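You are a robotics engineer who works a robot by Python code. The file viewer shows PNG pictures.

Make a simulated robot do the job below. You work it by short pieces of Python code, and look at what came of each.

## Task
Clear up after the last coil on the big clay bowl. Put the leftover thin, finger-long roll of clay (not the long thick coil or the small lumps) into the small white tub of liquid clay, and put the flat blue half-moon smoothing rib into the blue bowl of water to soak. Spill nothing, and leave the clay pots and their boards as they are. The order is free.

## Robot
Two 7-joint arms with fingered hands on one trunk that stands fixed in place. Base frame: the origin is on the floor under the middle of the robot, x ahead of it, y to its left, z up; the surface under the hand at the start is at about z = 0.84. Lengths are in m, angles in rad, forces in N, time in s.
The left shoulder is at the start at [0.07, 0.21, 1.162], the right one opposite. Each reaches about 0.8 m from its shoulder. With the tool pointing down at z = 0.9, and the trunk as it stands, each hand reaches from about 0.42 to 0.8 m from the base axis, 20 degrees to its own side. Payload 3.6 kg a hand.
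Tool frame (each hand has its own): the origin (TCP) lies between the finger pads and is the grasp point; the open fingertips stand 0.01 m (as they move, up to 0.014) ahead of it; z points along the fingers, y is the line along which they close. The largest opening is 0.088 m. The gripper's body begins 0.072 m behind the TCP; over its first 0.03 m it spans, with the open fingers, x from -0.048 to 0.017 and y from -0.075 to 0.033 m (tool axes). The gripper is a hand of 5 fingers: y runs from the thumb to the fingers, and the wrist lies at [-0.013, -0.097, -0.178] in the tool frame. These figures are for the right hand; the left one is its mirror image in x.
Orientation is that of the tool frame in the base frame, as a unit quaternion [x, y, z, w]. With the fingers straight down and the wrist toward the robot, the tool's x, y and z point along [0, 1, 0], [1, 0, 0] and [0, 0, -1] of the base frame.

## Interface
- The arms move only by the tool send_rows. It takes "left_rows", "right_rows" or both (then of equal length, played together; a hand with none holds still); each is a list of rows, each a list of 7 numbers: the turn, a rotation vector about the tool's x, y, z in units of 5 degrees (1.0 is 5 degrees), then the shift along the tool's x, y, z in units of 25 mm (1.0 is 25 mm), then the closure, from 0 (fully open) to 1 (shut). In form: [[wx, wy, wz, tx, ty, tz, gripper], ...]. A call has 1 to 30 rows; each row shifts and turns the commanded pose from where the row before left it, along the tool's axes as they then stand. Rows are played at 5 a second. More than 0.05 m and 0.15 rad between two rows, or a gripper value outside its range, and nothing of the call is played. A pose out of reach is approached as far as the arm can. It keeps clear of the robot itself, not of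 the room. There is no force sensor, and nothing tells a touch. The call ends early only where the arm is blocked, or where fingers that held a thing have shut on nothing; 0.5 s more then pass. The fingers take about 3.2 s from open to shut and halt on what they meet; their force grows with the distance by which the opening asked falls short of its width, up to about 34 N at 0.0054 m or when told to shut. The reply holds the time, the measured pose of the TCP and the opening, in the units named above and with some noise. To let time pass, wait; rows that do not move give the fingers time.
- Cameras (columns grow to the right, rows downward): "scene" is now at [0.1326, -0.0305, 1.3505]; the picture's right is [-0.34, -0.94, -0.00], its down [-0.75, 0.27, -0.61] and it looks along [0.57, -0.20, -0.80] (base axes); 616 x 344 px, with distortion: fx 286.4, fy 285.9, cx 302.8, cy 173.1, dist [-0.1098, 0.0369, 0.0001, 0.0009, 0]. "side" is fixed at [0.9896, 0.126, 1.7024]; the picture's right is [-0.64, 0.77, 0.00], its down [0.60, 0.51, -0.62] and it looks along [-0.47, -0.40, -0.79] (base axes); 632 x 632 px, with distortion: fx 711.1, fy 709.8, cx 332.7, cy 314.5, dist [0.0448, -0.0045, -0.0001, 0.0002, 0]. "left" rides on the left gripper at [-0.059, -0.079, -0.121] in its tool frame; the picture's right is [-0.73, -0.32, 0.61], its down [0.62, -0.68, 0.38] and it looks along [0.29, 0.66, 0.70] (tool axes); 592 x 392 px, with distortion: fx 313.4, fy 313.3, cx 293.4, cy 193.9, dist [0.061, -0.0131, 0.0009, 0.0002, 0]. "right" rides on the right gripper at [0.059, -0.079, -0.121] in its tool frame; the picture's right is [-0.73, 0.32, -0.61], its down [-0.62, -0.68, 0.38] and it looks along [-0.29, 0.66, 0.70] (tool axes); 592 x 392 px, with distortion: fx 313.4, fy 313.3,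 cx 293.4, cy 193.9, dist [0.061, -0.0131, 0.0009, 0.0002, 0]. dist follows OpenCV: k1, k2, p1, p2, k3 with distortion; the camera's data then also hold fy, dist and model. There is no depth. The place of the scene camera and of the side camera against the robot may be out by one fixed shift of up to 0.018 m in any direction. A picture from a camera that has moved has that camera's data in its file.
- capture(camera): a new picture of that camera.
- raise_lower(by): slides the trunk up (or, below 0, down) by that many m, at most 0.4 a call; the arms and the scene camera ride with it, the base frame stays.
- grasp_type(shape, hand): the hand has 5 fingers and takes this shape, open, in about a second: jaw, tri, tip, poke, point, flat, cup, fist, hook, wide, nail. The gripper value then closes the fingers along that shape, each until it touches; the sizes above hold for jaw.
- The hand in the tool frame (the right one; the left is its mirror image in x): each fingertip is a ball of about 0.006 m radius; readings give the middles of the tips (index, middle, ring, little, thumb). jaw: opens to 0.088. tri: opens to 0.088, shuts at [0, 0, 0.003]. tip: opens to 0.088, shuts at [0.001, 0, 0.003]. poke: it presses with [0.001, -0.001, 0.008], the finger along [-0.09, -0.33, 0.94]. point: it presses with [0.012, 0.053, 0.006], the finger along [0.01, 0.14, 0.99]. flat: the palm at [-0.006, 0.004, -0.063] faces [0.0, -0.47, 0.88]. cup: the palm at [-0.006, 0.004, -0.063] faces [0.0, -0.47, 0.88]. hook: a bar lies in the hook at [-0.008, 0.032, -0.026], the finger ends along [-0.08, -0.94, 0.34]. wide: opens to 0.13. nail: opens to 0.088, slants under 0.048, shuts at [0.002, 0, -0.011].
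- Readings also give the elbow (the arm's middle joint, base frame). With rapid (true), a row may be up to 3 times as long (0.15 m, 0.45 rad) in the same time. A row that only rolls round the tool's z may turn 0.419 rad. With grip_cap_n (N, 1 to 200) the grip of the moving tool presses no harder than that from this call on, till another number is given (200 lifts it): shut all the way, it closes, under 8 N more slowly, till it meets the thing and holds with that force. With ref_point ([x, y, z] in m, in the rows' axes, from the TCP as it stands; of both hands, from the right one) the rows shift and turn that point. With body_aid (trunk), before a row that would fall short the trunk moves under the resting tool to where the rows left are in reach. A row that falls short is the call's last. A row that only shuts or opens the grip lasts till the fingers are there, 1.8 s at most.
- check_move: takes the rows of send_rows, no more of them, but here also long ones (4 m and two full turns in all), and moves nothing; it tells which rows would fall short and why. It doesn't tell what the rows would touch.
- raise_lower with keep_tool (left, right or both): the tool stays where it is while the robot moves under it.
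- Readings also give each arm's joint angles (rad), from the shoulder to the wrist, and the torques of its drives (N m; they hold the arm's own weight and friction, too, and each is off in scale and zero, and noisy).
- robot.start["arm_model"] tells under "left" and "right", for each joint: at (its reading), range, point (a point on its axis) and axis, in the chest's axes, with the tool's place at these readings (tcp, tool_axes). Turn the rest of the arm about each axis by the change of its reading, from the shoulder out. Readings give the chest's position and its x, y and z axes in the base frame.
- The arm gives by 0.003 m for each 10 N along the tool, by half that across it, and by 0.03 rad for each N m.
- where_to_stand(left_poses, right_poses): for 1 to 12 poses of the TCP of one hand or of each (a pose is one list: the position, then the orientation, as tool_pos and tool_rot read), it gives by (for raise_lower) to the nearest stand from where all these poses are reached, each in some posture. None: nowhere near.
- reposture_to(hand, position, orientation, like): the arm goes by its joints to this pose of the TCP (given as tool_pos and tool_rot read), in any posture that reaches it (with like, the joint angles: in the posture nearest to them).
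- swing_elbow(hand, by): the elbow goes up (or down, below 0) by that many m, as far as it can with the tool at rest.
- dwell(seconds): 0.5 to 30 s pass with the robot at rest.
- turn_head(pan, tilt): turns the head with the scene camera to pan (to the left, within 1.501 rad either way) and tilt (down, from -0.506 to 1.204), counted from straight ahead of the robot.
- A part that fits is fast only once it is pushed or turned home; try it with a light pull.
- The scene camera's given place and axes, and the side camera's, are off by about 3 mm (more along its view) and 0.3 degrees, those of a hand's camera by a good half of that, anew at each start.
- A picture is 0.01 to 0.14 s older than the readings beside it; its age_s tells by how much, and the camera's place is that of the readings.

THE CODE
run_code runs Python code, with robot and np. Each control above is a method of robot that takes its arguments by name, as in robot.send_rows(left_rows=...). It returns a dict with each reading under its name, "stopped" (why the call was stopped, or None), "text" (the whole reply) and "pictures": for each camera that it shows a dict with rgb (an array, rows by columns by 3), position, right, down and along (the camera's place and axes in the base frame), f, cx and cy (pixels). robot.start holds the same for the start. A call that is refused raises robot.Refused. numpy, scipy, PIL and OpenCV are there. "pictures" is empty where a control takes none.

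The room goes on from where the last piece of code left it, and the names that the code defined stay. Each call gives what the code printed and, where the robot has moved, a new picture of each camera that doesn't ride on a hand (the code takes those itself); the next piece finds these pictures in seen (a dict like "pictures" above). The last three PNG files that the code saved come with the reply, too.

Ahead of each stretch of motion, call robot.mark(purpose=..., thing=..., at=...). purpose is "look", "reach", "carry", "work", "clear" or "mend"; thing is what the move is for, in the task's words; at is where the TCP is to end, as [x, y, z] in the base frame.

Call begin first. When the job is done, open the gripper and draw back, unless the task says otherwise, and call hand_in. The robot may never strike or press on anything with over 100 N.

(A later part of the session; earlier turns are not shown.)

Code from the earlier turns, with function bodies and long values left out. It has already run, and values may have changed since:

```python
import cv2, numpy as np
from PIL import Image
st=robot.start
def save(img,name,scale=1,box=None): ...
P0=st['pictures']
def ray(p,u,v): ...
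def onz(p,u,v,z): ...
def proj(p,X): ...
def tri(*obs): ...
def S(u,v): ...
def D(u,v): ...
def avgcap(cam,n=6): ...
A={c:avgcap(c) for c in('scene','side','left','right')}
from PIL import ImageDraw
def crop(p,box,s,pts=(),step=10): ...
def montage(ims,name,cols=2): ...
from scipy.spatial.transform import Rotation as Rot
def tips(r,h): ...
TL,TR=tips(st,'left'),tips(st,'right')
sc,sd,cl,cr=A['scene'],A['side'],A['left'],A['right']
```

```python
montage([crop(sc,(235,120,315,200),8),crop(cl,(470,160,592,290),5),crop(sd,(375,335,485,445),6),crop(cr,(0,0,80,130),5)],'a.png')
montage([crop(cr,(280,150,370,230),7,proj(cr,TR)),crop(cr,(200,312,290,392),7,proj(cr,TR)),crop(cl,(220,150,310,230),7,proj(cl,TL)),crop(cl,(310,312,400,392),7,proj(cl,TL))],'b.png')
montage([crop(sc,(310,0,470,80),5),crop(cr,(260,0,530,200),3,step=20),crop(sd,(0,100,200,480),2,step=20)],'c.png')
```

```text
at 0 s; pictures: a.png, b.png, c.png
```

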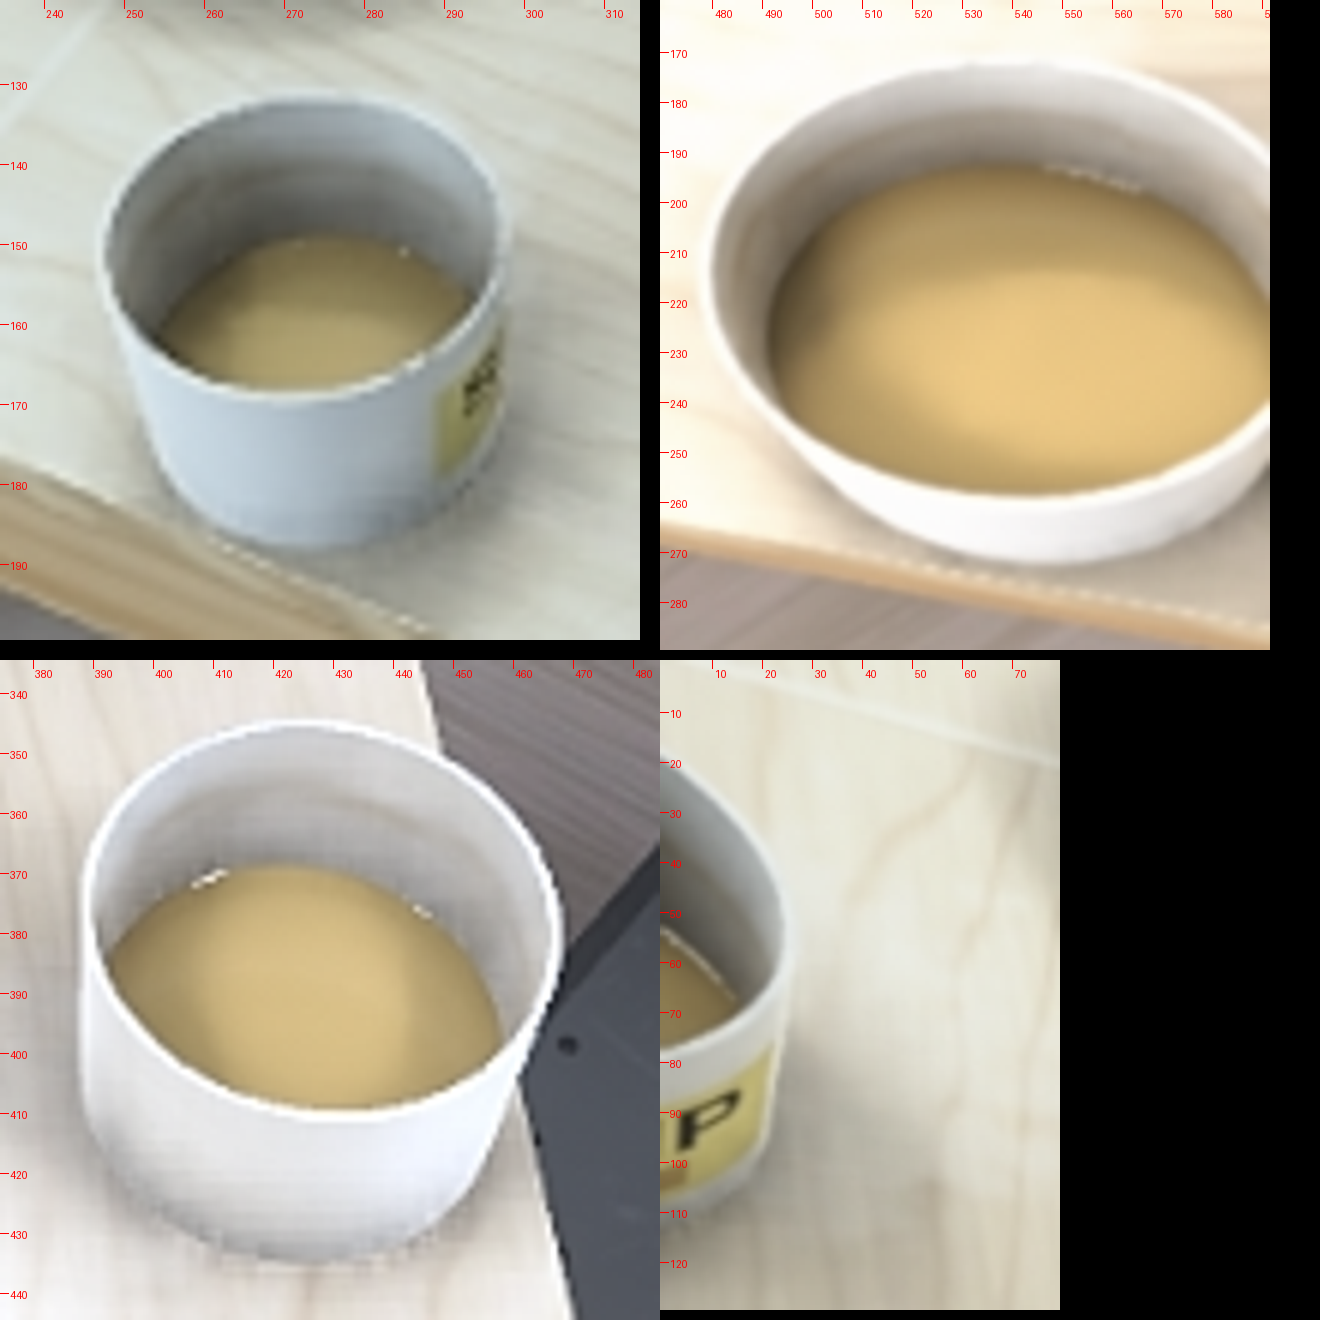

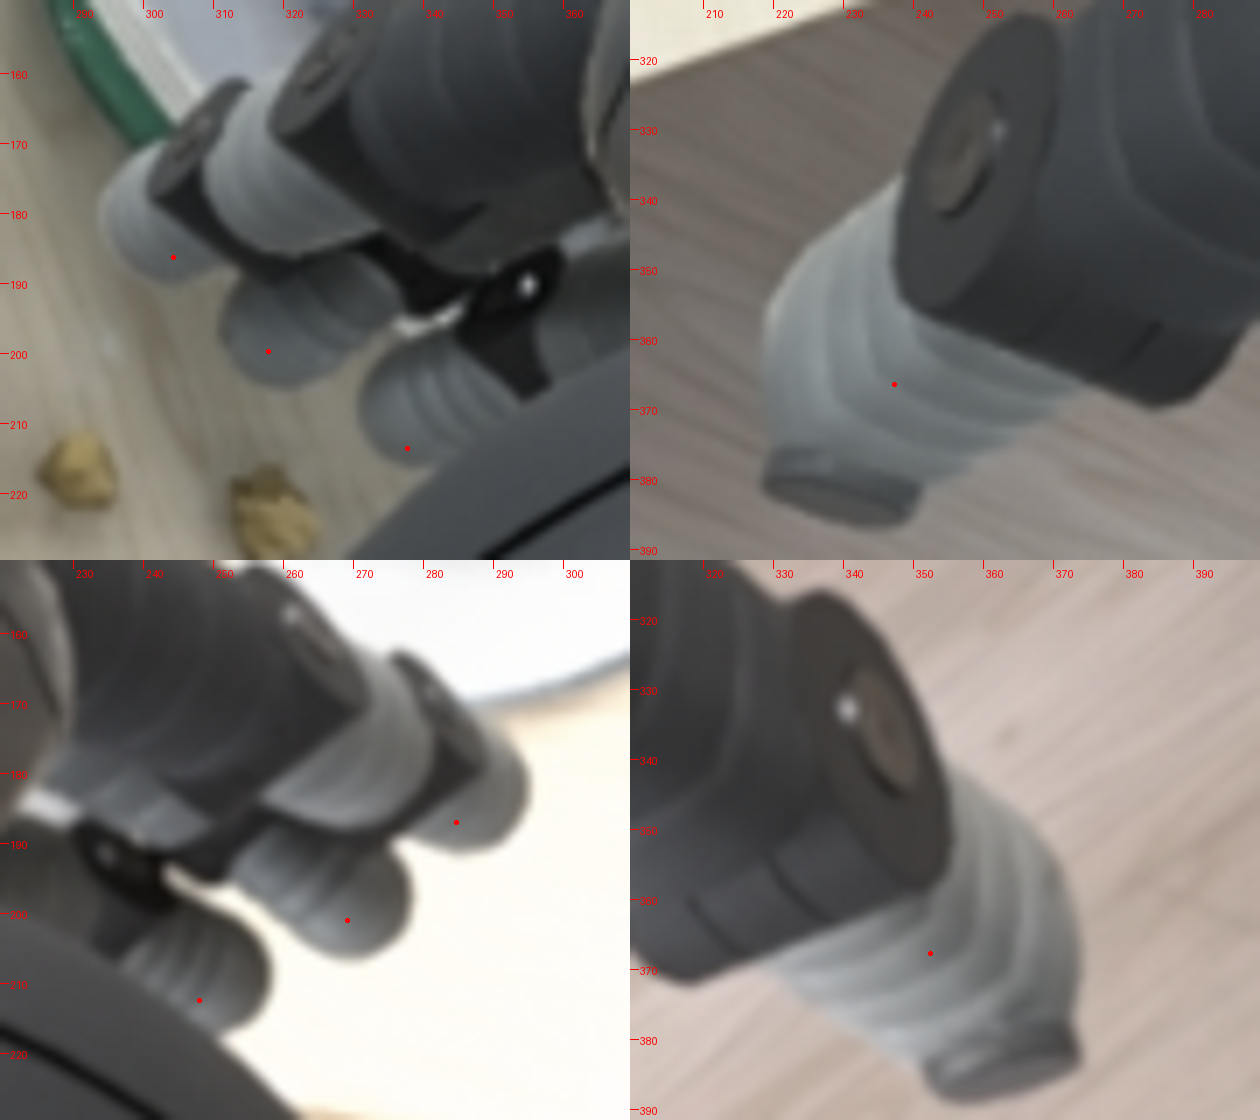

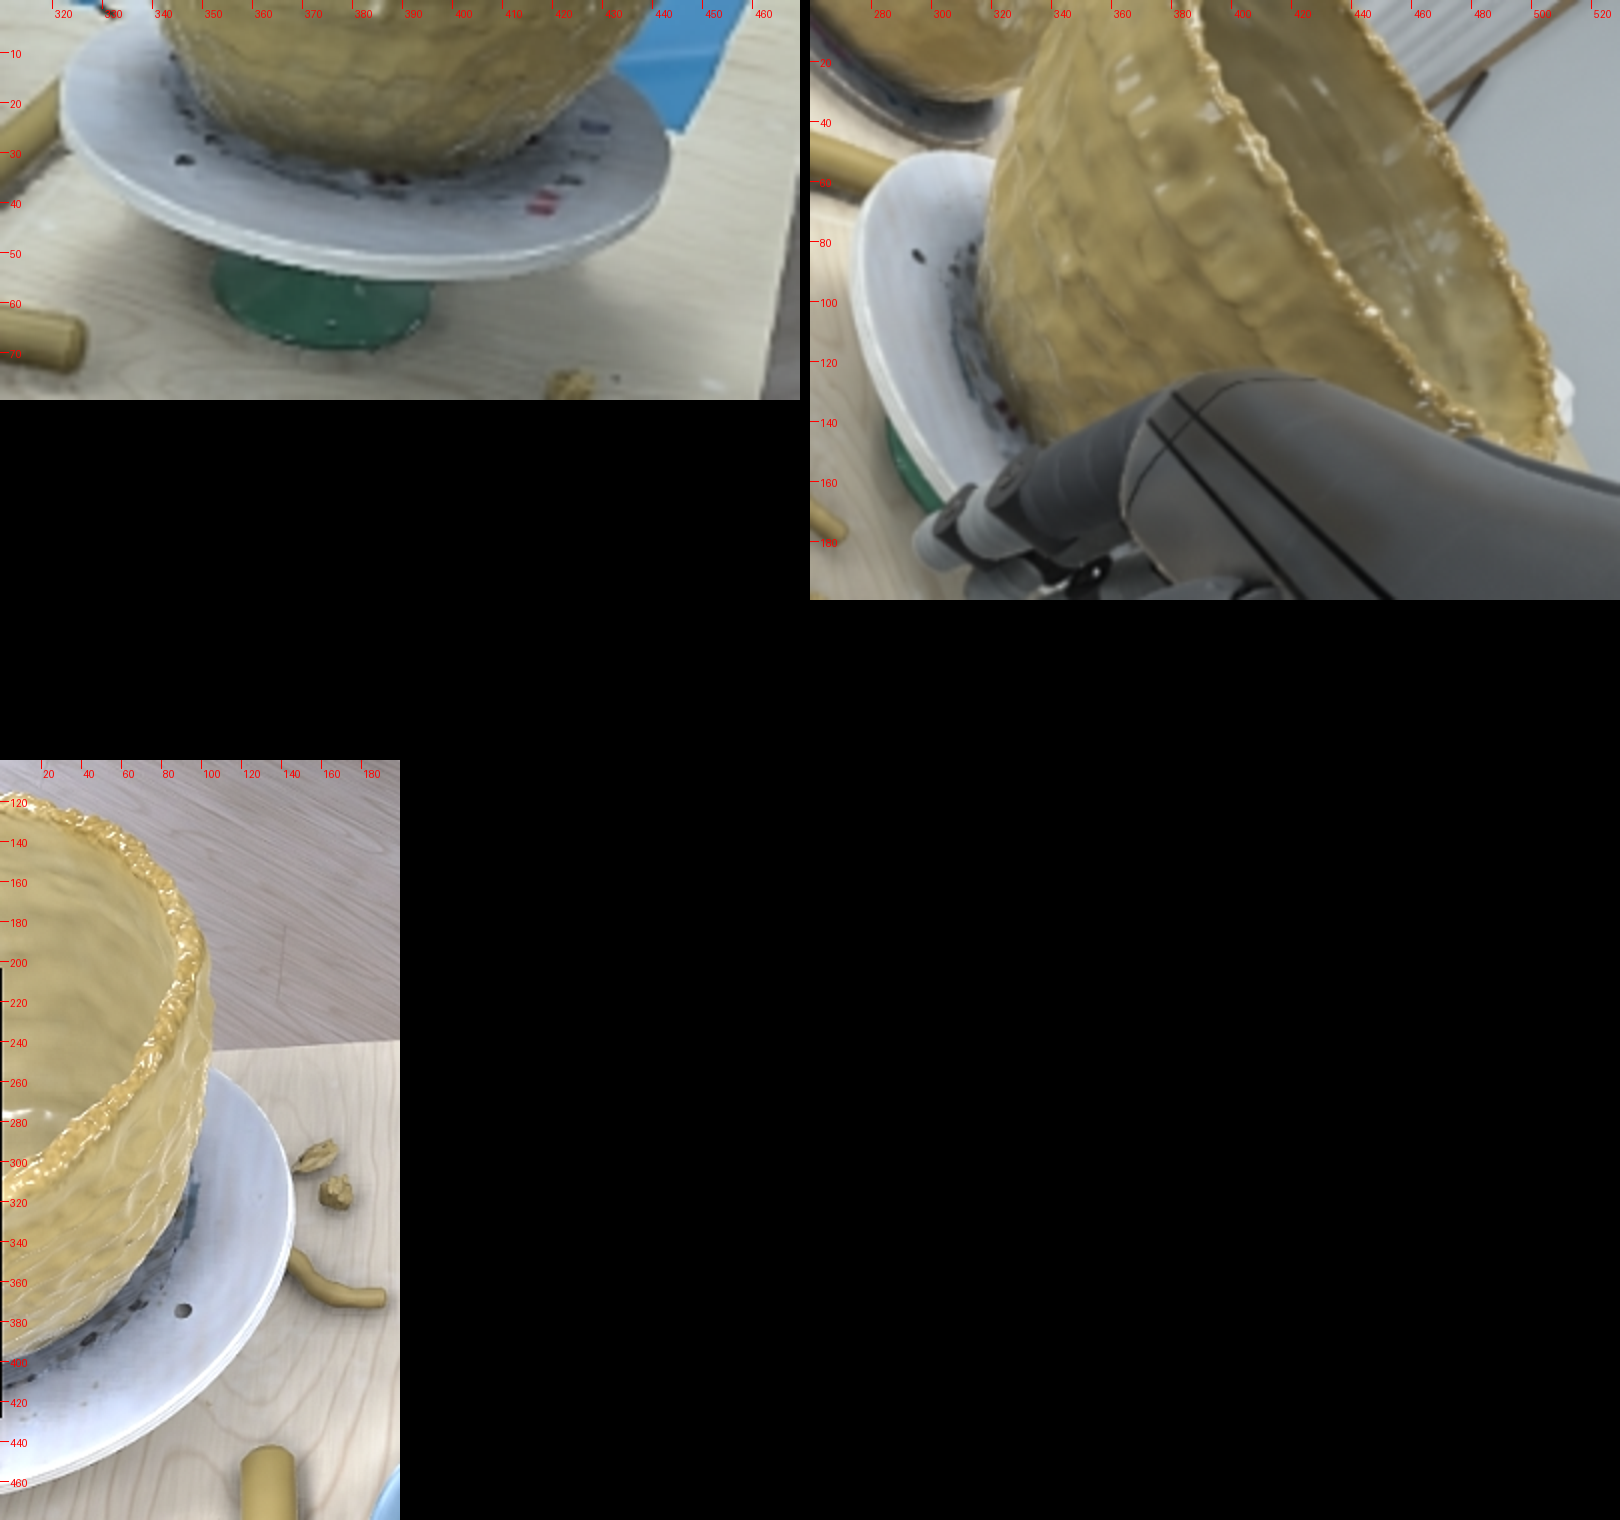

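```python
from scipy.optimize import least_squares
def cv(box,s,off,pts): return [((x-off[0])/s+box[0]-.5,(y-off[1])/s+box[1]-.5) for x,y in pts]
pts={
 'speck':{'scene':cv((230,35),6,(0,0),[(191,99)])[0],'left':cv((370,0),5,(700,0),[(805,166)])[0],'right':cv((95,0),4,(0,650),[(529,712)])[0]},
 'hole':{'scene':cv((310,0),5,(0,0),[(184,160)])[0],'right':cv((260,0),3,(810,0),[(919,256)])[0],'side':cv((0,100),2,(0,760),[(183,1310.5)])[0]},
 'lump1':{'scene':cv((350,60),8,(0,0),[(366,303)])[0],'side':cv((130,280),6,(720,0),[(949,220)])[0],'right':cv((215,135),6,(0,660),[(268,1065)])[0]},
 'lump2':{'scene':cv((350,60),8,(0,0),[(489,310)])[0],'side':cv((130,280),6,(720,0),[(893,112)])[0],'right':cv((215,135),6,(0,660),[(344,1185)])[0]},
 'lump3':{'scene':cv((350,60),8,(0,0),[(504,228)])[0],'right':cv((215,135),6,(0,660),[(459,1155)])[0]},
 'lump4':{'scene':cv((350,60),8,(0,0),[(593,147)])[0],'right':cv((215,135),6,(0,660),[(623,1193)])[0]},
 'rollA':{'scene':cv((350,60),8,(0,0),[(68,284)])[0],'side':cv((130,280),6,(720,0),[(1090,533)])[0],'right':cv((215,135),6,(0,660),[(82,779)])[0]},
 'corner':{'scene':cv((365,195),9,(0,0),[(557,530)])[0],'side':cv((365,215),9,(720,0),[(1213,100)])[0]},
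 'ribA':{'scene':cv((365,195),9,(0,0),[(528,429)])[0],'side':cv((365,215),9,(720,0),[(1134,127)])[0]},
 'ribB':{'scene':cv((365,195),9,(0,0),[(489,440)])[0],'side':cv((365,215),9,(720,0),[(1168,162)])[0]},
 'ribC':{'scene':cv((365,195),9,(0,0),[(132,275)])[0],'side':cv((365,215),9,(720,0),[(1206,484)])[0]},
 'ribD':{'scene':cv((365,195),9,(0,0),[(108,238)])[0],'side':cv((365,215),9,(720,0),[(1174,516)])[0]},
}
circ={
 'tub':{'scene':cv((235,120),8,(0,0),[(103,250),(130,180),(200,122),(310,94),(410,112),(480,165),(503,235),(480,305),(410,366),(290,398),(190,377),(125,320)]),
        'left':cv((470,160),5,(660,0),[(706,270),(740,175),(850,96),(1010,59),(1150,80),(1250,148),(1250,430),(1150,482),(1020,502),(880,478),(770,410),(722,340)]),
        'side':cv((375,335),6,(0,660),[(88,900),(115,815),(200,745),(310,722),(430,750),(520,825),(559,930),(530,1025),(450,1093),(340,1116),(220,1085),(125,1000)]),
        'right':cv((0,0),5,(660,660),[(665,757),(740,825),(787,920),(770,990),(700,1042)])},
 'bowl':{'scene':cv((230,35),6,(0,0),[(43,240),(75,180),(150,138),(245,123),(340,136),(410,175),(430,220),(400,282),(320,328),(215,345),(120,328),(60,285)]),
        'left':cv((370,0),5,(700,0),[(770,440),(810,325),(920,205),(1060,127),(1200,104),(1310,138),(1359,230),(1325,350),(1220,465),(1080,550),(940,577),(820,540)]),
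        'right':cv((95,0),4,(0,650),[(52,660),(120,742),(230,820),(370,868),(450,848),(474,790),(450,715),(395,655)]),
        'side':cv((110,410),3,(700,650),[(921,905),(955,805),(1040,722),(1150,692),(1260,720),(1335,795),(1355,885),(1320,990),(1240,1070),(1130,1101),(1020,1073),(945,995)])},
 'turn':{'scene':cv((310,0),5,(0,0),[(62,95),(85,45),(100,160),(200,218),(330,252),(460,262),(580,243),(655,195),(670,150),(640,88)]),
        'right':cv((260,0),3,(810,0),[(950,153),(890,175),(862,240),(868,320),(900,410),(945,490)]),
        'side':cv((0,100),2,(0,760),[(215,1068),(270,1130),(290,1200),(270,1290),(200,1380),(100,1448),(5,1482)])},
 'big':{'right':cv((260,0),3,(810,0),[(1195,10),(1225,100),(1290,210),(1370,310),(1450,410),(1375,30),(1440,135),(1500,255),(1545,370)]),
        'side':cv((0,100),2,(0,760),[(10,802),(100,828),(165,890),(190,960),(165,1035),(110,1110),(20,1180)])},
}
known=[('scene',TR[4],(543,55.5)),('scene',TR[0],(481,19.5)),('scene',TR[1],(488,19)),('scene',TR[2],(497.5,16)),('scene',TL[4],(144,61.5)),('scene',TL[0],(150,18)),('scene',TL[3],(106,9.5)),
('side',TR[4],(341,49.5)),('side',TR[0],(292.8,85.5)),('side',TR[1],(284,83.5)),('side',TL[0],(578,277)),('side',TL[1],(591,287)),('side',TL[2],(606.5,292.5)),('side',TL[3],(628,286))]
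cams=['scene','side','left','right']
def adj(p,dp,dr):
    q=dict(p);R=Rot.from_rotvec(dr);q['position']=p['position']+dp
    for k in('right','down','along'): q[k]=R.apply(p[k])
    return q
def unpack(x):
    C={}
    for i,c in enumerate(cams): C[c]=adj(A[c],x[3+6*i:6+6*i]+(x[:3] if i<2 else 0),x[6+6*i:9+6*i])
    k=27;PP={};CC={}
    for n in pts: PP[n]=x[k:k+3];k+=3
    for n in circ: CC[n]=x[k:k+4];k+=4
    return C,PP,CC
def res(x):
    C,PP,CC=unpack(x);r=list(x[:3]/0.012)
    for i in range(4):
        f=1 if i<2 else .6
        r+=list(x[3+6*i:6+6*i]/(.003*f))+list(x[6+6*i:9+6*i]/(.005*f))
    for n,o in pts.items():
        for c,uv in o.items(): r+=list((proj(C[c],PP[n])[0]-uv)/(1.0 if 'lump' in n else .5))
    for c,X,uv in known: r+=list((proj(C[c],X)[0]-uv)/1.8)
    for n,o in circ.items():
        cx,cy,cz,R=CC[n]
        for c,uvs in o.items():
            for uv in uvs:
                X=onz(C[c],*uv,cz);dist=np.linalg.norm(X-C[c]['position'])
                r.append((np.hypot(X[0]-cx,X[1]-cy)-R)/(dist/C[c]['f'])/(6 if n=='big' else 1.5 if n=='turn' else 1))
    r.append((PP['speck'][2]-PP['corner'][2])/.001)
    for n in 'BCD': r.append((PP['ribA'][2]-PP['rib'+n][2])/.0003)
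    return np.array(r)
x0=np.concatenate([np.zeros(27)]+[tri(*[(A[c],*uv) for c,uv in o.items()])[0] for o in pts.values()]+[[.52,-.105,.916,.055],[.78,-.168,.92,.09],[.9,-.55,.95,.18],[.9,-.55,1.15,.18]])
sol=least_squares(res,x0,loss='soft_l1',x_scale=.01)
C,PP,CC=unpack(sol.x)
print(sol.cost,len(sol.fun),sol.x[:3],sol.x[3:27].reshape(4,6))
for n in PP: print(n,PP[n])
for n in CC: print(n,CC[n])
print(np.round(sol.fun,1))
```

```text
18.634001828887612 241 [-0.0039 -0.0088 -0.0074] [[ 0.0014 -0.0017 -0.0005  0.0041  0.0031  0.0016]
 [-0.0017  0.0011  0.0001  0.0008 -0.0001 -0.0013]
 [-0.0003  0.0013 -0.0003  0.0017  0.0011  0.0004]
 [-0.0003 -0.0013 -0.0007 -0.0025  0.0014 -0.0016]]
speck [ 1.013  -0.2066  0.8421]
hole [ 0.8084 -0.4074  0.9713]
lump1 [ 0.6399 -0.4912  0.8508]
lump2 [ 0.6243 -0.5311  0.8483]
lump3 [ 0.6622 -0.5626  0.8491]
lump4 [ 0.697  -0.6261  0.8475]
rollA [ 0.6815 -0.3963  0.8497]
corner [ 0.2339 -0.3182  0.842 ]
ribA [ 0.2535 -0.3229  0.8455]
ribB [ 0.2552 -0.3136  0.8455]
ribC [ 0.3155 -0.2615  0.8454]
ribD [ 0.3253 -0.2612  0.8454]
tub [ 0.5139 -0.1113  0.9121  0.0506]
bowl [ 0.7711 -0.1747  0.9177  0.0834]
turn [ 0.8436 -0.5403  0.9679  0.1764]
big [ 0.8462 -0.5365  1.1783  0.1657]
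[-0.3 -0.7 -0.6  0.5 -0.6 -0.2  0.8  0.6  0.3 -0.6  0.4  0.   0.2 -0.
 -0.3 -0.1  0.7 -0.2  0.6  0.4  0.1 -0.2 -0.7 -0.4 -0.8  0.5 -0.5 -0.5
  0.4  0.1 -0.1  0.1  0.1  0.4 -0.6 -0.2  0.1  0.1  0.2  0.2 -0.3  0.
  0.1 -0.1  0.1 -0.1  0.1 -0.3 -0.3 -0.4 -0.1  0.   0.   0.  -0.  -0.
 -0.1 -0.   0.  -0.4  0.7 -0.2 -0.3  0.1 -0.2  0.  -0.1  0.1 -0.   0.4
  0.6 -0.3  1.3 -0.2 -0.1  0.  -0.3 -0.1 -0.2  0.1 -0.2  0.1 -0.4  0.3
 -0.1 -0.2 -0.4  0.6  0.2  0.1  0.3 -0.   0.2  0.1 -0.3  0.   0.   0.5
  0.5 -0.3 -0.1 -0.3  0.6  0.4  0.   0.4 -0.   0.3 -0.2  0.5 -0.4 -0.6
  0.5 -0.1 -0.2 -0.1  0.1  0.1 -0.  -0.1 -0.1 -0.   0.4  0.2 -0.3  0.1
  0.  -0.9  0.   0.6 -0.6 -0.  -0.2 -0.2  0.  -0.1 -0.2  0.4  0.1 -0.2
  0.   0.3  0.   0.2 -0.   0.2  0.4 -0.1 -0.6  0.3  0.2  0.2  0.1  0.
 -0.1  0.2  0.4 -0.  -0.3  0.2  0.2  0.1  0.3  0.5  0.1 -0.5  0.1 -0.2
  0.4  0.7  0.1 -0.2 -0.   0.2 -0.1  0.7  0.1 -0.6  0.9  0.1 -1.2 -0.8
 -0.3  0.1  0.1 -3.1  0.7 -0.5  0.1  0.3 -0.1  0.2 -0.3 -1.1  0.3  0.6
  0.  -0.4 -0.   0.1 -0.3 -0.1 -0.1  0.1 -0.2 -0.6 -0.4  0.5  0.3 -0.2
 -0.4 -0.3  0.1  1.7  0.4 -1.  -0.2  0.6  0.3  0.1 -0.4 -1.1  0.2  0.2
 -0.4  1.2  1.1  0.1 -1.  -0.3 -0.1  0.1 -0.2  0.3 -0.1 -0.   0.   0.1
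  0.1  0.1  0.1]
at 0 s; pictures: none, as the robot has not moved
```

```python
def ortho(p,xr,yr,z,res=0.0004,grid=.02,marks=()):
    xs=np.arange(xr[1],xr[0],-res);ys=np.arange(yr[1],yr[0],-res)
    X,Y=np.meshgrid(xs,ys,indexing='ij')
    uv=proj(p,np.stack([X.ravel(),Y.ravel(),np.full(X.size,z)],1)).reshape(*X.shape,2).astype(np.float32)
    im=Image.fromarray(cv2.remap(p['rgb'],uv[...,0],uv[...,1],cv2.INTER_CUBIC));d=ImageDraw.Draw(im,'RGBA')
    for x in np.arange(np.ceil(xr[0]/grid)*grid,xr[1],grid):
        v=(xr[1]-x)/res;d.line([0,v,im.width,v],fill=(255,0,0,60));d.text((0,v),'%.2f'%x,fill=(255,0,0))
    for y in np.arange(np.ceil(yr[0]/grid)*grid,yr[1],grid):
        u=(yr[1]-y)/res;d.line([u,0,u,im.height],fill=(255,0,0,60));d.text((u,0),'%.2f'%y,fill=(255,0,0))
    for m in marks:
        u=(yr[1]-m[1])/res;v=(xr[1]-m[0])/res;d.ellipse([u-2,v-2,u+2,v+2],fill=(255,0,0))
    return im
def circle(c,n=90): 
    a=np.linspace(0,2*np.pi,n);return np.stack([c[0]+c[3]*np.cos(a),c[1]+c[3]*np.sin(a),np.full(n,c[2])],1)
montage([ortho(C[c],(.21,.37),(-.38,-.22),.8455,.00025) for c in('scene','side')],'a.png')
montage([ortho(C[c],(.58,.78),(-.56,-.36),.849,.0003,marks=circle(CC['turn'],200)) for c in('scene','side','right')],'b.png')
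montage([ortho(C['scene'],(.15,1.2),(-.8,.3),.842,.001,.1,marks=np.vstack([circle(CC[n]) for n in CC]))],'c.png',1)
```

```text
at 0 s; pictures: a.png, b.png, c.png
```

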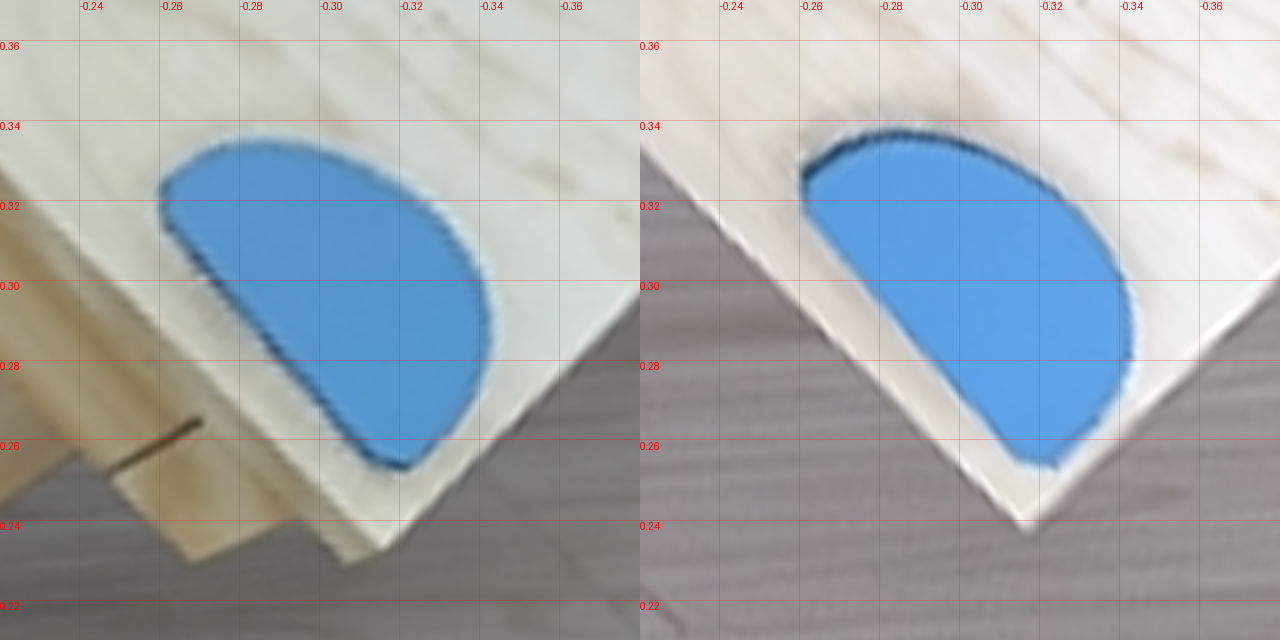

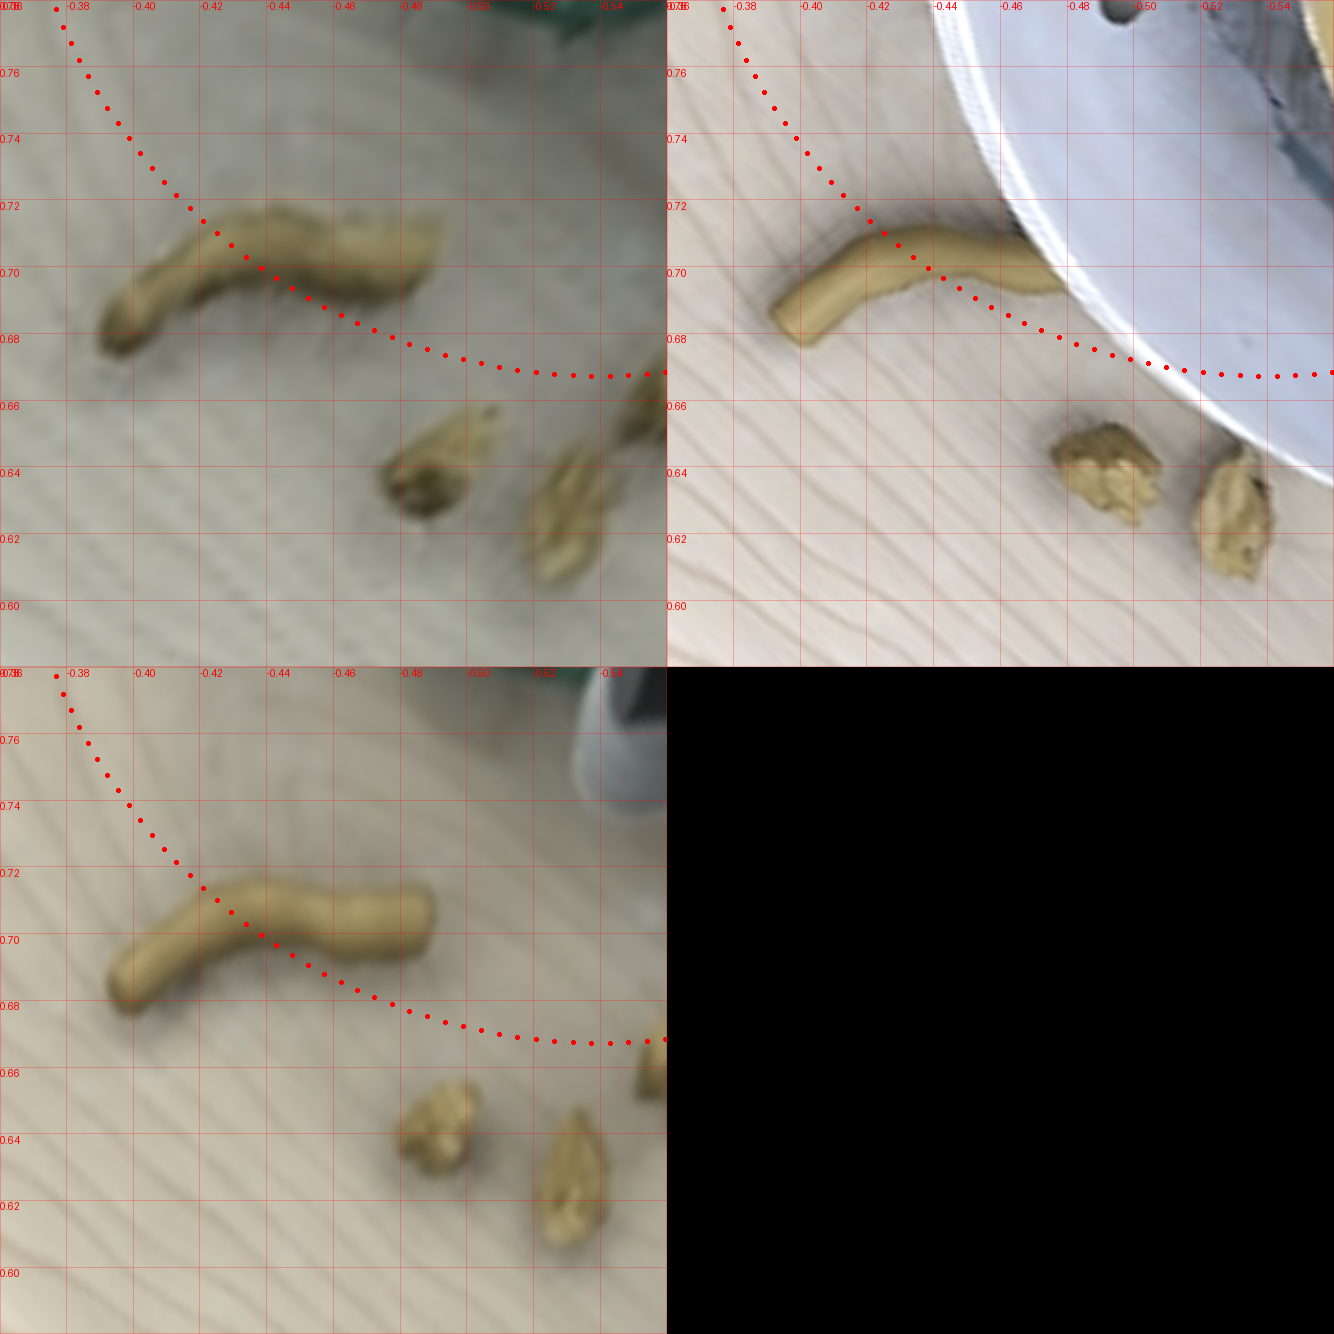

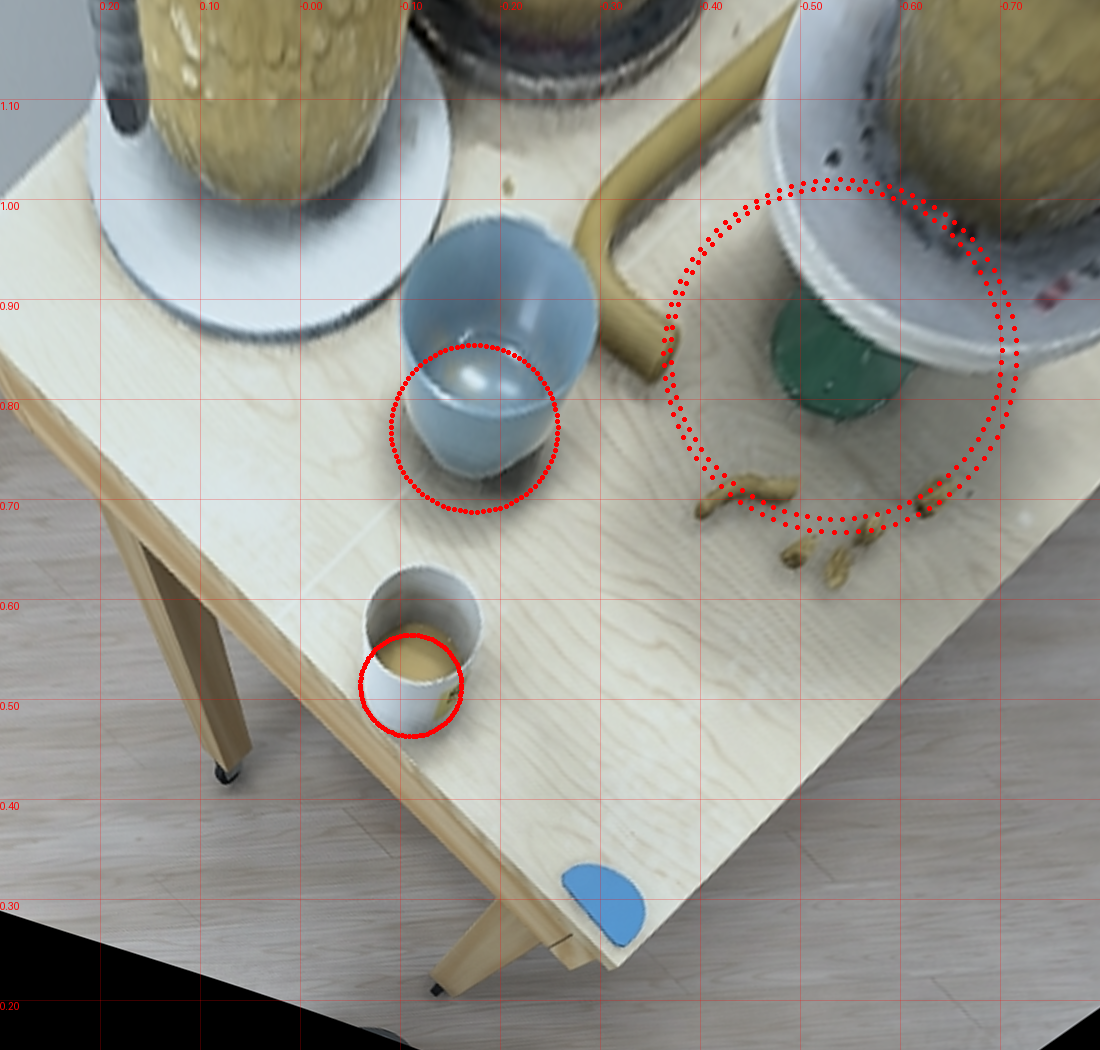

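```python
R0=Rot.from_matrix(np.array([[0,1,0],[1,0,0],[0,0,-1.]]).T)
def ori(yaw=0,lean=0,pitch=0):
    # yaw about base z; lean>0: wrist to the left; pitch>0: fingers point forward
    return Rot.from_euler('z',yaw,degrees=True)*Rot.from_euler('y',-pitch,degrees=True)*Rot.from_euler('x',-lean,degrees=True)*R0
print(ori(0,30).as_matrix()[:,2],ori(0,0,30).as_matrix()[:,2])
am=st['arm_model']['right'];qa=np.array(am['at']);rng=np.array(am['range'])
def fk(q,dz=0):
    R=np.eye(3);t=np.zeros(3);J=[]
    for i in range(7):
        p=np.array(am['point'][i]);a=np.array(am['axis'][i]);a/=np.linalg.norm(a)
        J.append(R@p+t);Ri=Rot.from_rotvec(a*(q[i]-qa[i])).as_matrix()
        t=t+R@(p-Ri@p);R=R@Ri
    Rc=np.array(st['chest axes']).T;c=np.array(st['chest position'])+[0,0,dz]
    return Rc@(R@am['tcp']+t)+c,Rot.from_matrix(Rc@R@np.array(am['tool_axes']).T),np.array(J)@Rc.T+c
print(fk(qa)[0],fk(qa)[1].as_quat())
def ik(p,R,dz=0,q0=qa):
    def f(q):
        a,b,_=fk(q,dz);return np.r_[(a-p)*100,(b*R.inv()).as_rotvec()*20,(q-q0)*.05]
    s=least_squares(f,np.clip(q0,rng[:,0]+.03,rng[:,1]-.03),bounds=(rng[:,0]+.02,rng[:,1]-.02))
    return s.x,np.linalg.norm(s.fun[:6])
def pose(p,R): return [float(v) for v in list(p)+list(R.as_quat())]
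tests={'rib-49':([.3025,-.3075,.845],ori(-49)),'rib131':([.3025,-.3075,.845],ori(131)),'rib-49up':([.3025,-.3075,.92],ori(-49)),
'bowl0':([.771,-.175,.885],ori(0)),'bowl20':([.771,-.175,.885],ori(0,0,20)),'roll':([.694,-.412,.85],ori(28,35)),'tub':([.514,-.10,.9],ori(10,-15))}
for n,(p,R) in tests.items():
    print(n,robot.where_to_stand(right_poses=[pose(p,R)])['text'])
    for dz in(0,.06,.12,.2):
        q,e=ik(np.array(p),R,dz);print('   ',dz,q,round(e,3),fk(q,dz)[2][3])
```

```text
[ 0.    -0.5   -0.866] [ 0.5    0.    -0.866]
[ 0.3727 -0.4187  1.1726] [0.7071 0.7071 0.0002 0.0004]
rib-49 by: 0.1
    0 [ 1.8249  1.3538 -2.5456  2.4933  0.5069 -1.3937  2.2426] 3.643 [ 0.1557 -0.5066  1.1593]
    0.06 [ 1.5882  1.2399 -2.5456  2.4337  0.291  -1.3937  2.4545] 1.915 [ 0.1857 -0.4954  1.2   ]
    0.12 [ 1.4003  1.0219 -2.5456  2.2596  0.2388 -1.3937  2.6686] 1.013 [ 0.2376 -0.4637  1.2288]
    0.2 [-0.1117  0.9302 -0.8796  1.9833 -0.1644 -1.3815  1.9873] 0.001 [ 0.0663 -0.4431  1.16  ]
rib131 by: 0.0
    0 [ 0.8088  1.4032 -1.2031  1.9983  1.9488 -1.3937 -1.8322] 0.001 [ 0.1339 -0.5085  1.1159]
    0.06 [ 0.4242  1.2736 -0.8984  1.8837  1.802  -1.3937 -1.8829] 0.0 [ 0.1327 -0.4972  1.1279]
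    0.12 [ 0.3577  1.1563 -0.9174  1.7308  1.7118 -1.3506 -1.9685] 0.0 [ 0.1375 -0.482   1.1528]
    0.2 [ 0.3535  0.9913 -1.005   1.4606  1.6513 -1.2773 -2.1179] 0.001 [ 0.1502 -0.4538  1.1907]
rib-49up by: 0.2
    0 [-0.6387  2.4859  0.1055  2.4933  1.1029 -1.0519  2.4784] 5.546 [ 0.2397 -0.3951  1.3416]
    0.06 [ 1.8969  1.368  -2.5456  2.4933  0.5897 -1.3937  2.1861] 4.327 [ 0.1517 -0.5077  1.2242]
    0.12 [ 1.6398  1.3008 -2.5456  2.4726  0.3092 -1.3937  2.3913] 2.15 [ 0.1692 -0.5018  1.2648]
    0.2 [ 1.3857  1.0052 -2.5456  2.2438  0.236  -1.3937  2.684 ] 0.934 [ 0.2409 -0.4608  1.3056]
bowl0 by: None
    0 [ 1.3646  0.0492 -1.1625  0.1942  1.0267 -0.777   0.1867] 0.904 [ 0.3738 -0.199   1.1104]
    0.06 [ 1.259   0.0478 -1.1202  0.1939  0.9479 -0.6533  0.2143] 1.959 [ 0.367  -0.199   1.1397]
    0.12 [ 1.1493  0.0429 -1.0019  0.1941  0.7857 -0.5321  0.2489] 3.557 [ 0.3573 -0.1992  1.1705]
    0.2 [ 1.0383  0.0505 -1.1562  0.1939  0.7951 -0.3638  0.3863] 6.553 [ 0.3413 -0.1994  1.2159]
bowl20 by: -0.1
    0 [ 1.0884  0.3143 -0.9847  0.8618  0.4009 -0.6889  0.6808] 0.001 [ 0.3428 -0.2823  1.0375]
    0.06 [ 1.039   0.2206 -0.9627  0.6442  0.3354 -0.5114  0.6756] 0.001 [ 0.3412 -0.2543  1.082 ]
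    0.12 [ 1.0749  0.0449 -1.0659  0.1941  0.4138 -0.2063  0.6592] 0.798 [ 0.3475 -0.1989  1.1481]
    0.2 [ 0.9086 -0.0303 -0.0699  0.1941 -0.4851 -0.0919  0.5505] 4.636 [ 0.3299 -0.1992  1.1965]
roll by: -0.1
    0 [ 0.9944  0.7716 -1.037   1.0555  0.7377 -0.6858 -0.2788] 0.0 [ 0.2773 -0.4065  1.0451]
    0.06 [ 0.9422  0.6812 -1.0622  0.8747  0.7227 -0.5323 -0.2981] 0.001 [ 0.2843 -0.384   1.084 ]
    0.12 [ 0.9452  0.5231 -1.1392  0.5338  0.8983 -0.321  -0.4762] 0.001 [ 0.3035 -0.3409  1.1286]
    0.2 [ 0.9095  0.3537 -1.3275  0.1944  1.7334 -0.0795 -1.1664] 3.216 [ 0.3094 -0.2903  1.1849]
tub by: 0.0
    0 [ 0.7892  0.7402 -0.9171  2.0002  0.7557 -1.2311  0.9308] 0.0 [ 0.2545 -0.4004  1.0041]
    0.06 [ 0.6515  0.703  -0.9107  1.9164  0.646  -1.1164  0.8809] 0.0 [ 0.2354 -0.3913  1.035 ]
    0.12 [ 0.5358  0.6465 -0.8979  1.7936  0.5578 -0.9904  0.8196] 0.0 [ 0.2179 -0.3772  1.069 ]
    0.2 [ 0.421   0.5398 -0.8673  1.5674  0.4815 -0.8043  0.7103] 0.001 [ 0.1996 -0.3492  1.1192]
at 0 s; pictures: scene, side
```

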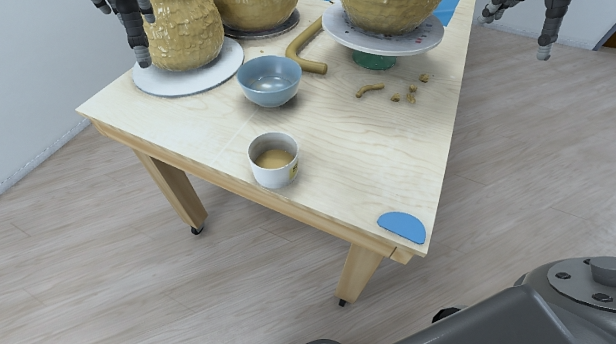

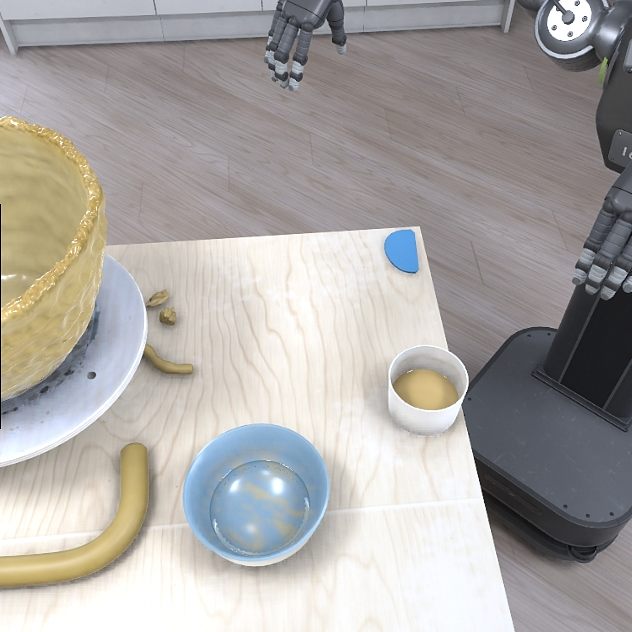

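```python
from scipy.spatial.transform import Slerp
def outline(p,z,xr=(.22,.38),yr=(-.38,-.22),res=.0002):
    xs=np.arange(*xr,res);ys=np.arange(*yr,res);X,Y=np.meshgrid(xs,ys,indexing='ij')
    uv=proj(p,np.stack([X.ravel(),Y.ravel(),np.full(X.size,z)],1)).reshape(*X.shape,2).astype(np.float32)
    im=cv2.remap(p['rgb'].astype(np.float32),uv[...,0],uv[...,1],cv2.INTER_LINEAR)
    b=im[...,2]-im[...,0];hi=np.median(b[b>60]);lo=np.median(b[b<20]);m=b>(hi+lo)/2
    return np.stack([X[m],Y[m]],1)
for c in('scene','side'):
    Q=outline(C[c],.845);com=Q.mean(0)
    ws=[(np.ptp(Q@[np.cos(a),np.sin(a)]),np.degrees(a)) for a in np.radians(np.arange(115,145,.25))]
    w,a=min(ws);n=np.array([np.cos(np.radians(a)),np.sin(np.radians(a))]);t=np.array([n[1],-n[0]])
    d=(Q-com)@n;e=(Q-com)@t
    print(c,com,w,a,d.min(),d.max(),e.min(),e.max(),'mid',com+n*(d.min()+d.max())/2)
def mkrows(p0,Ra,poses,grips):
    rows=[];p=np.array(p0,float);R=Ra
    for (q,Q),g in zip(poses,grips):
        w=(R.inv()*Q).as_rotvec();t=R.inv().apply(np.array(q)-p)
        rows.append([float(v) for v in np.r_[np.degrees(w)/5,t/.025,g]]);p=np.array(q,float);R=Q
    return rows
def seg(p0,Ra,p1,Rb,n=None,ds=.035,da=.12,ease=False):
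    p0=np.array(p0,float);p1=np.array(p1,float)
    if n is None: n=int(max(1,np.ceil(np.linalg.norm(p1-p0)/ds),np.ceil((Ra.inv()*Rb).magnitude()/da)))
    s=np.arange(1,n+1)/n
    if ease: s=s*s*(3-2*s)
    w=(Ra.inv()*Rb).as_rotvec()
    return [(p0+(p1-p0)*u,Ra*Rot.from_rotvec(w*u)) for u in s]
cp,cR=np.array(st['right_tool_pos']),Rot.from_quat(st['right_tool_rot'])
def chk(ways):
    r=robot.check_move(right_rows=mkrows(cp,cR,ways,[0.3]*len(ways)));print(r['text'])
W=[([.3025,-.3075,.92],ori(131)),([.3025,-.3075,.845],ori(131)),([.3025,-.3075,.89],ori(131)),([.55,-.28,.93],ori(65)),([.70,-.20,.96],ori(15,0,15)),([.771,-.175,.95],ori(5,0,20)),([.771,-.175,.88],ori(5,0,20))]
chk(W)
chk([([.3025,-.3075,.92],ori(-49)),([.3025,-.3075,.845],ori(-49))])
```

```text
scene [ 0.2986 -0.3058] 0.05383360409472815 130.5 -0.030091026988127007 0.023742577106601125 -0.04553928311534449 0.04884520904839225 mid [ 0.3007 -0.3082]
side [ 0.2991 -0.3062] 0.05231488562729886 131.0 -0.029175679109127807 0.02313920651817105 -0.04610185602610031 0.04930652896474206 mid [ 0.3011 -0.3084]
right hand would fall short: row 5, 6, 7 (row 5: joint 1, 2 at its end (1 is at the shoulder); short by 0.017 m and 0.087 rad; another posture of the arm reaches the last pose; with body_aid the robot looks for a place from which the rows are in reach)
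right fingertips at the last pose, as now bent (base frame): [[0.816, -0.166, 0.897], [0.819, -0.18, 0.896], [0.819, -0.194, 0.899], [0.813, -0.208, 0.913], [0.724, -0.179, 0.864]]
right hand would fall short: row 1, 2 (row 1: joint 4 at its end (1 is at the shoulder); short by 0.165 m and 0.506 rad; the last pose is in reach with the trunk moved by 0.1 m; with body_aid the robot looks for a place from which the rows are in reach)
right fingertips at the last pose, as now bent (base frame): [[0.338, -0.342, 0.844], [0.328, -0.351, 0.843], [0.317, -0.361, 0.846], [0.306, -0.368, 0.862], [0.269, -0.27, 0.844]]
at 0 s; pictures: scene, side
```

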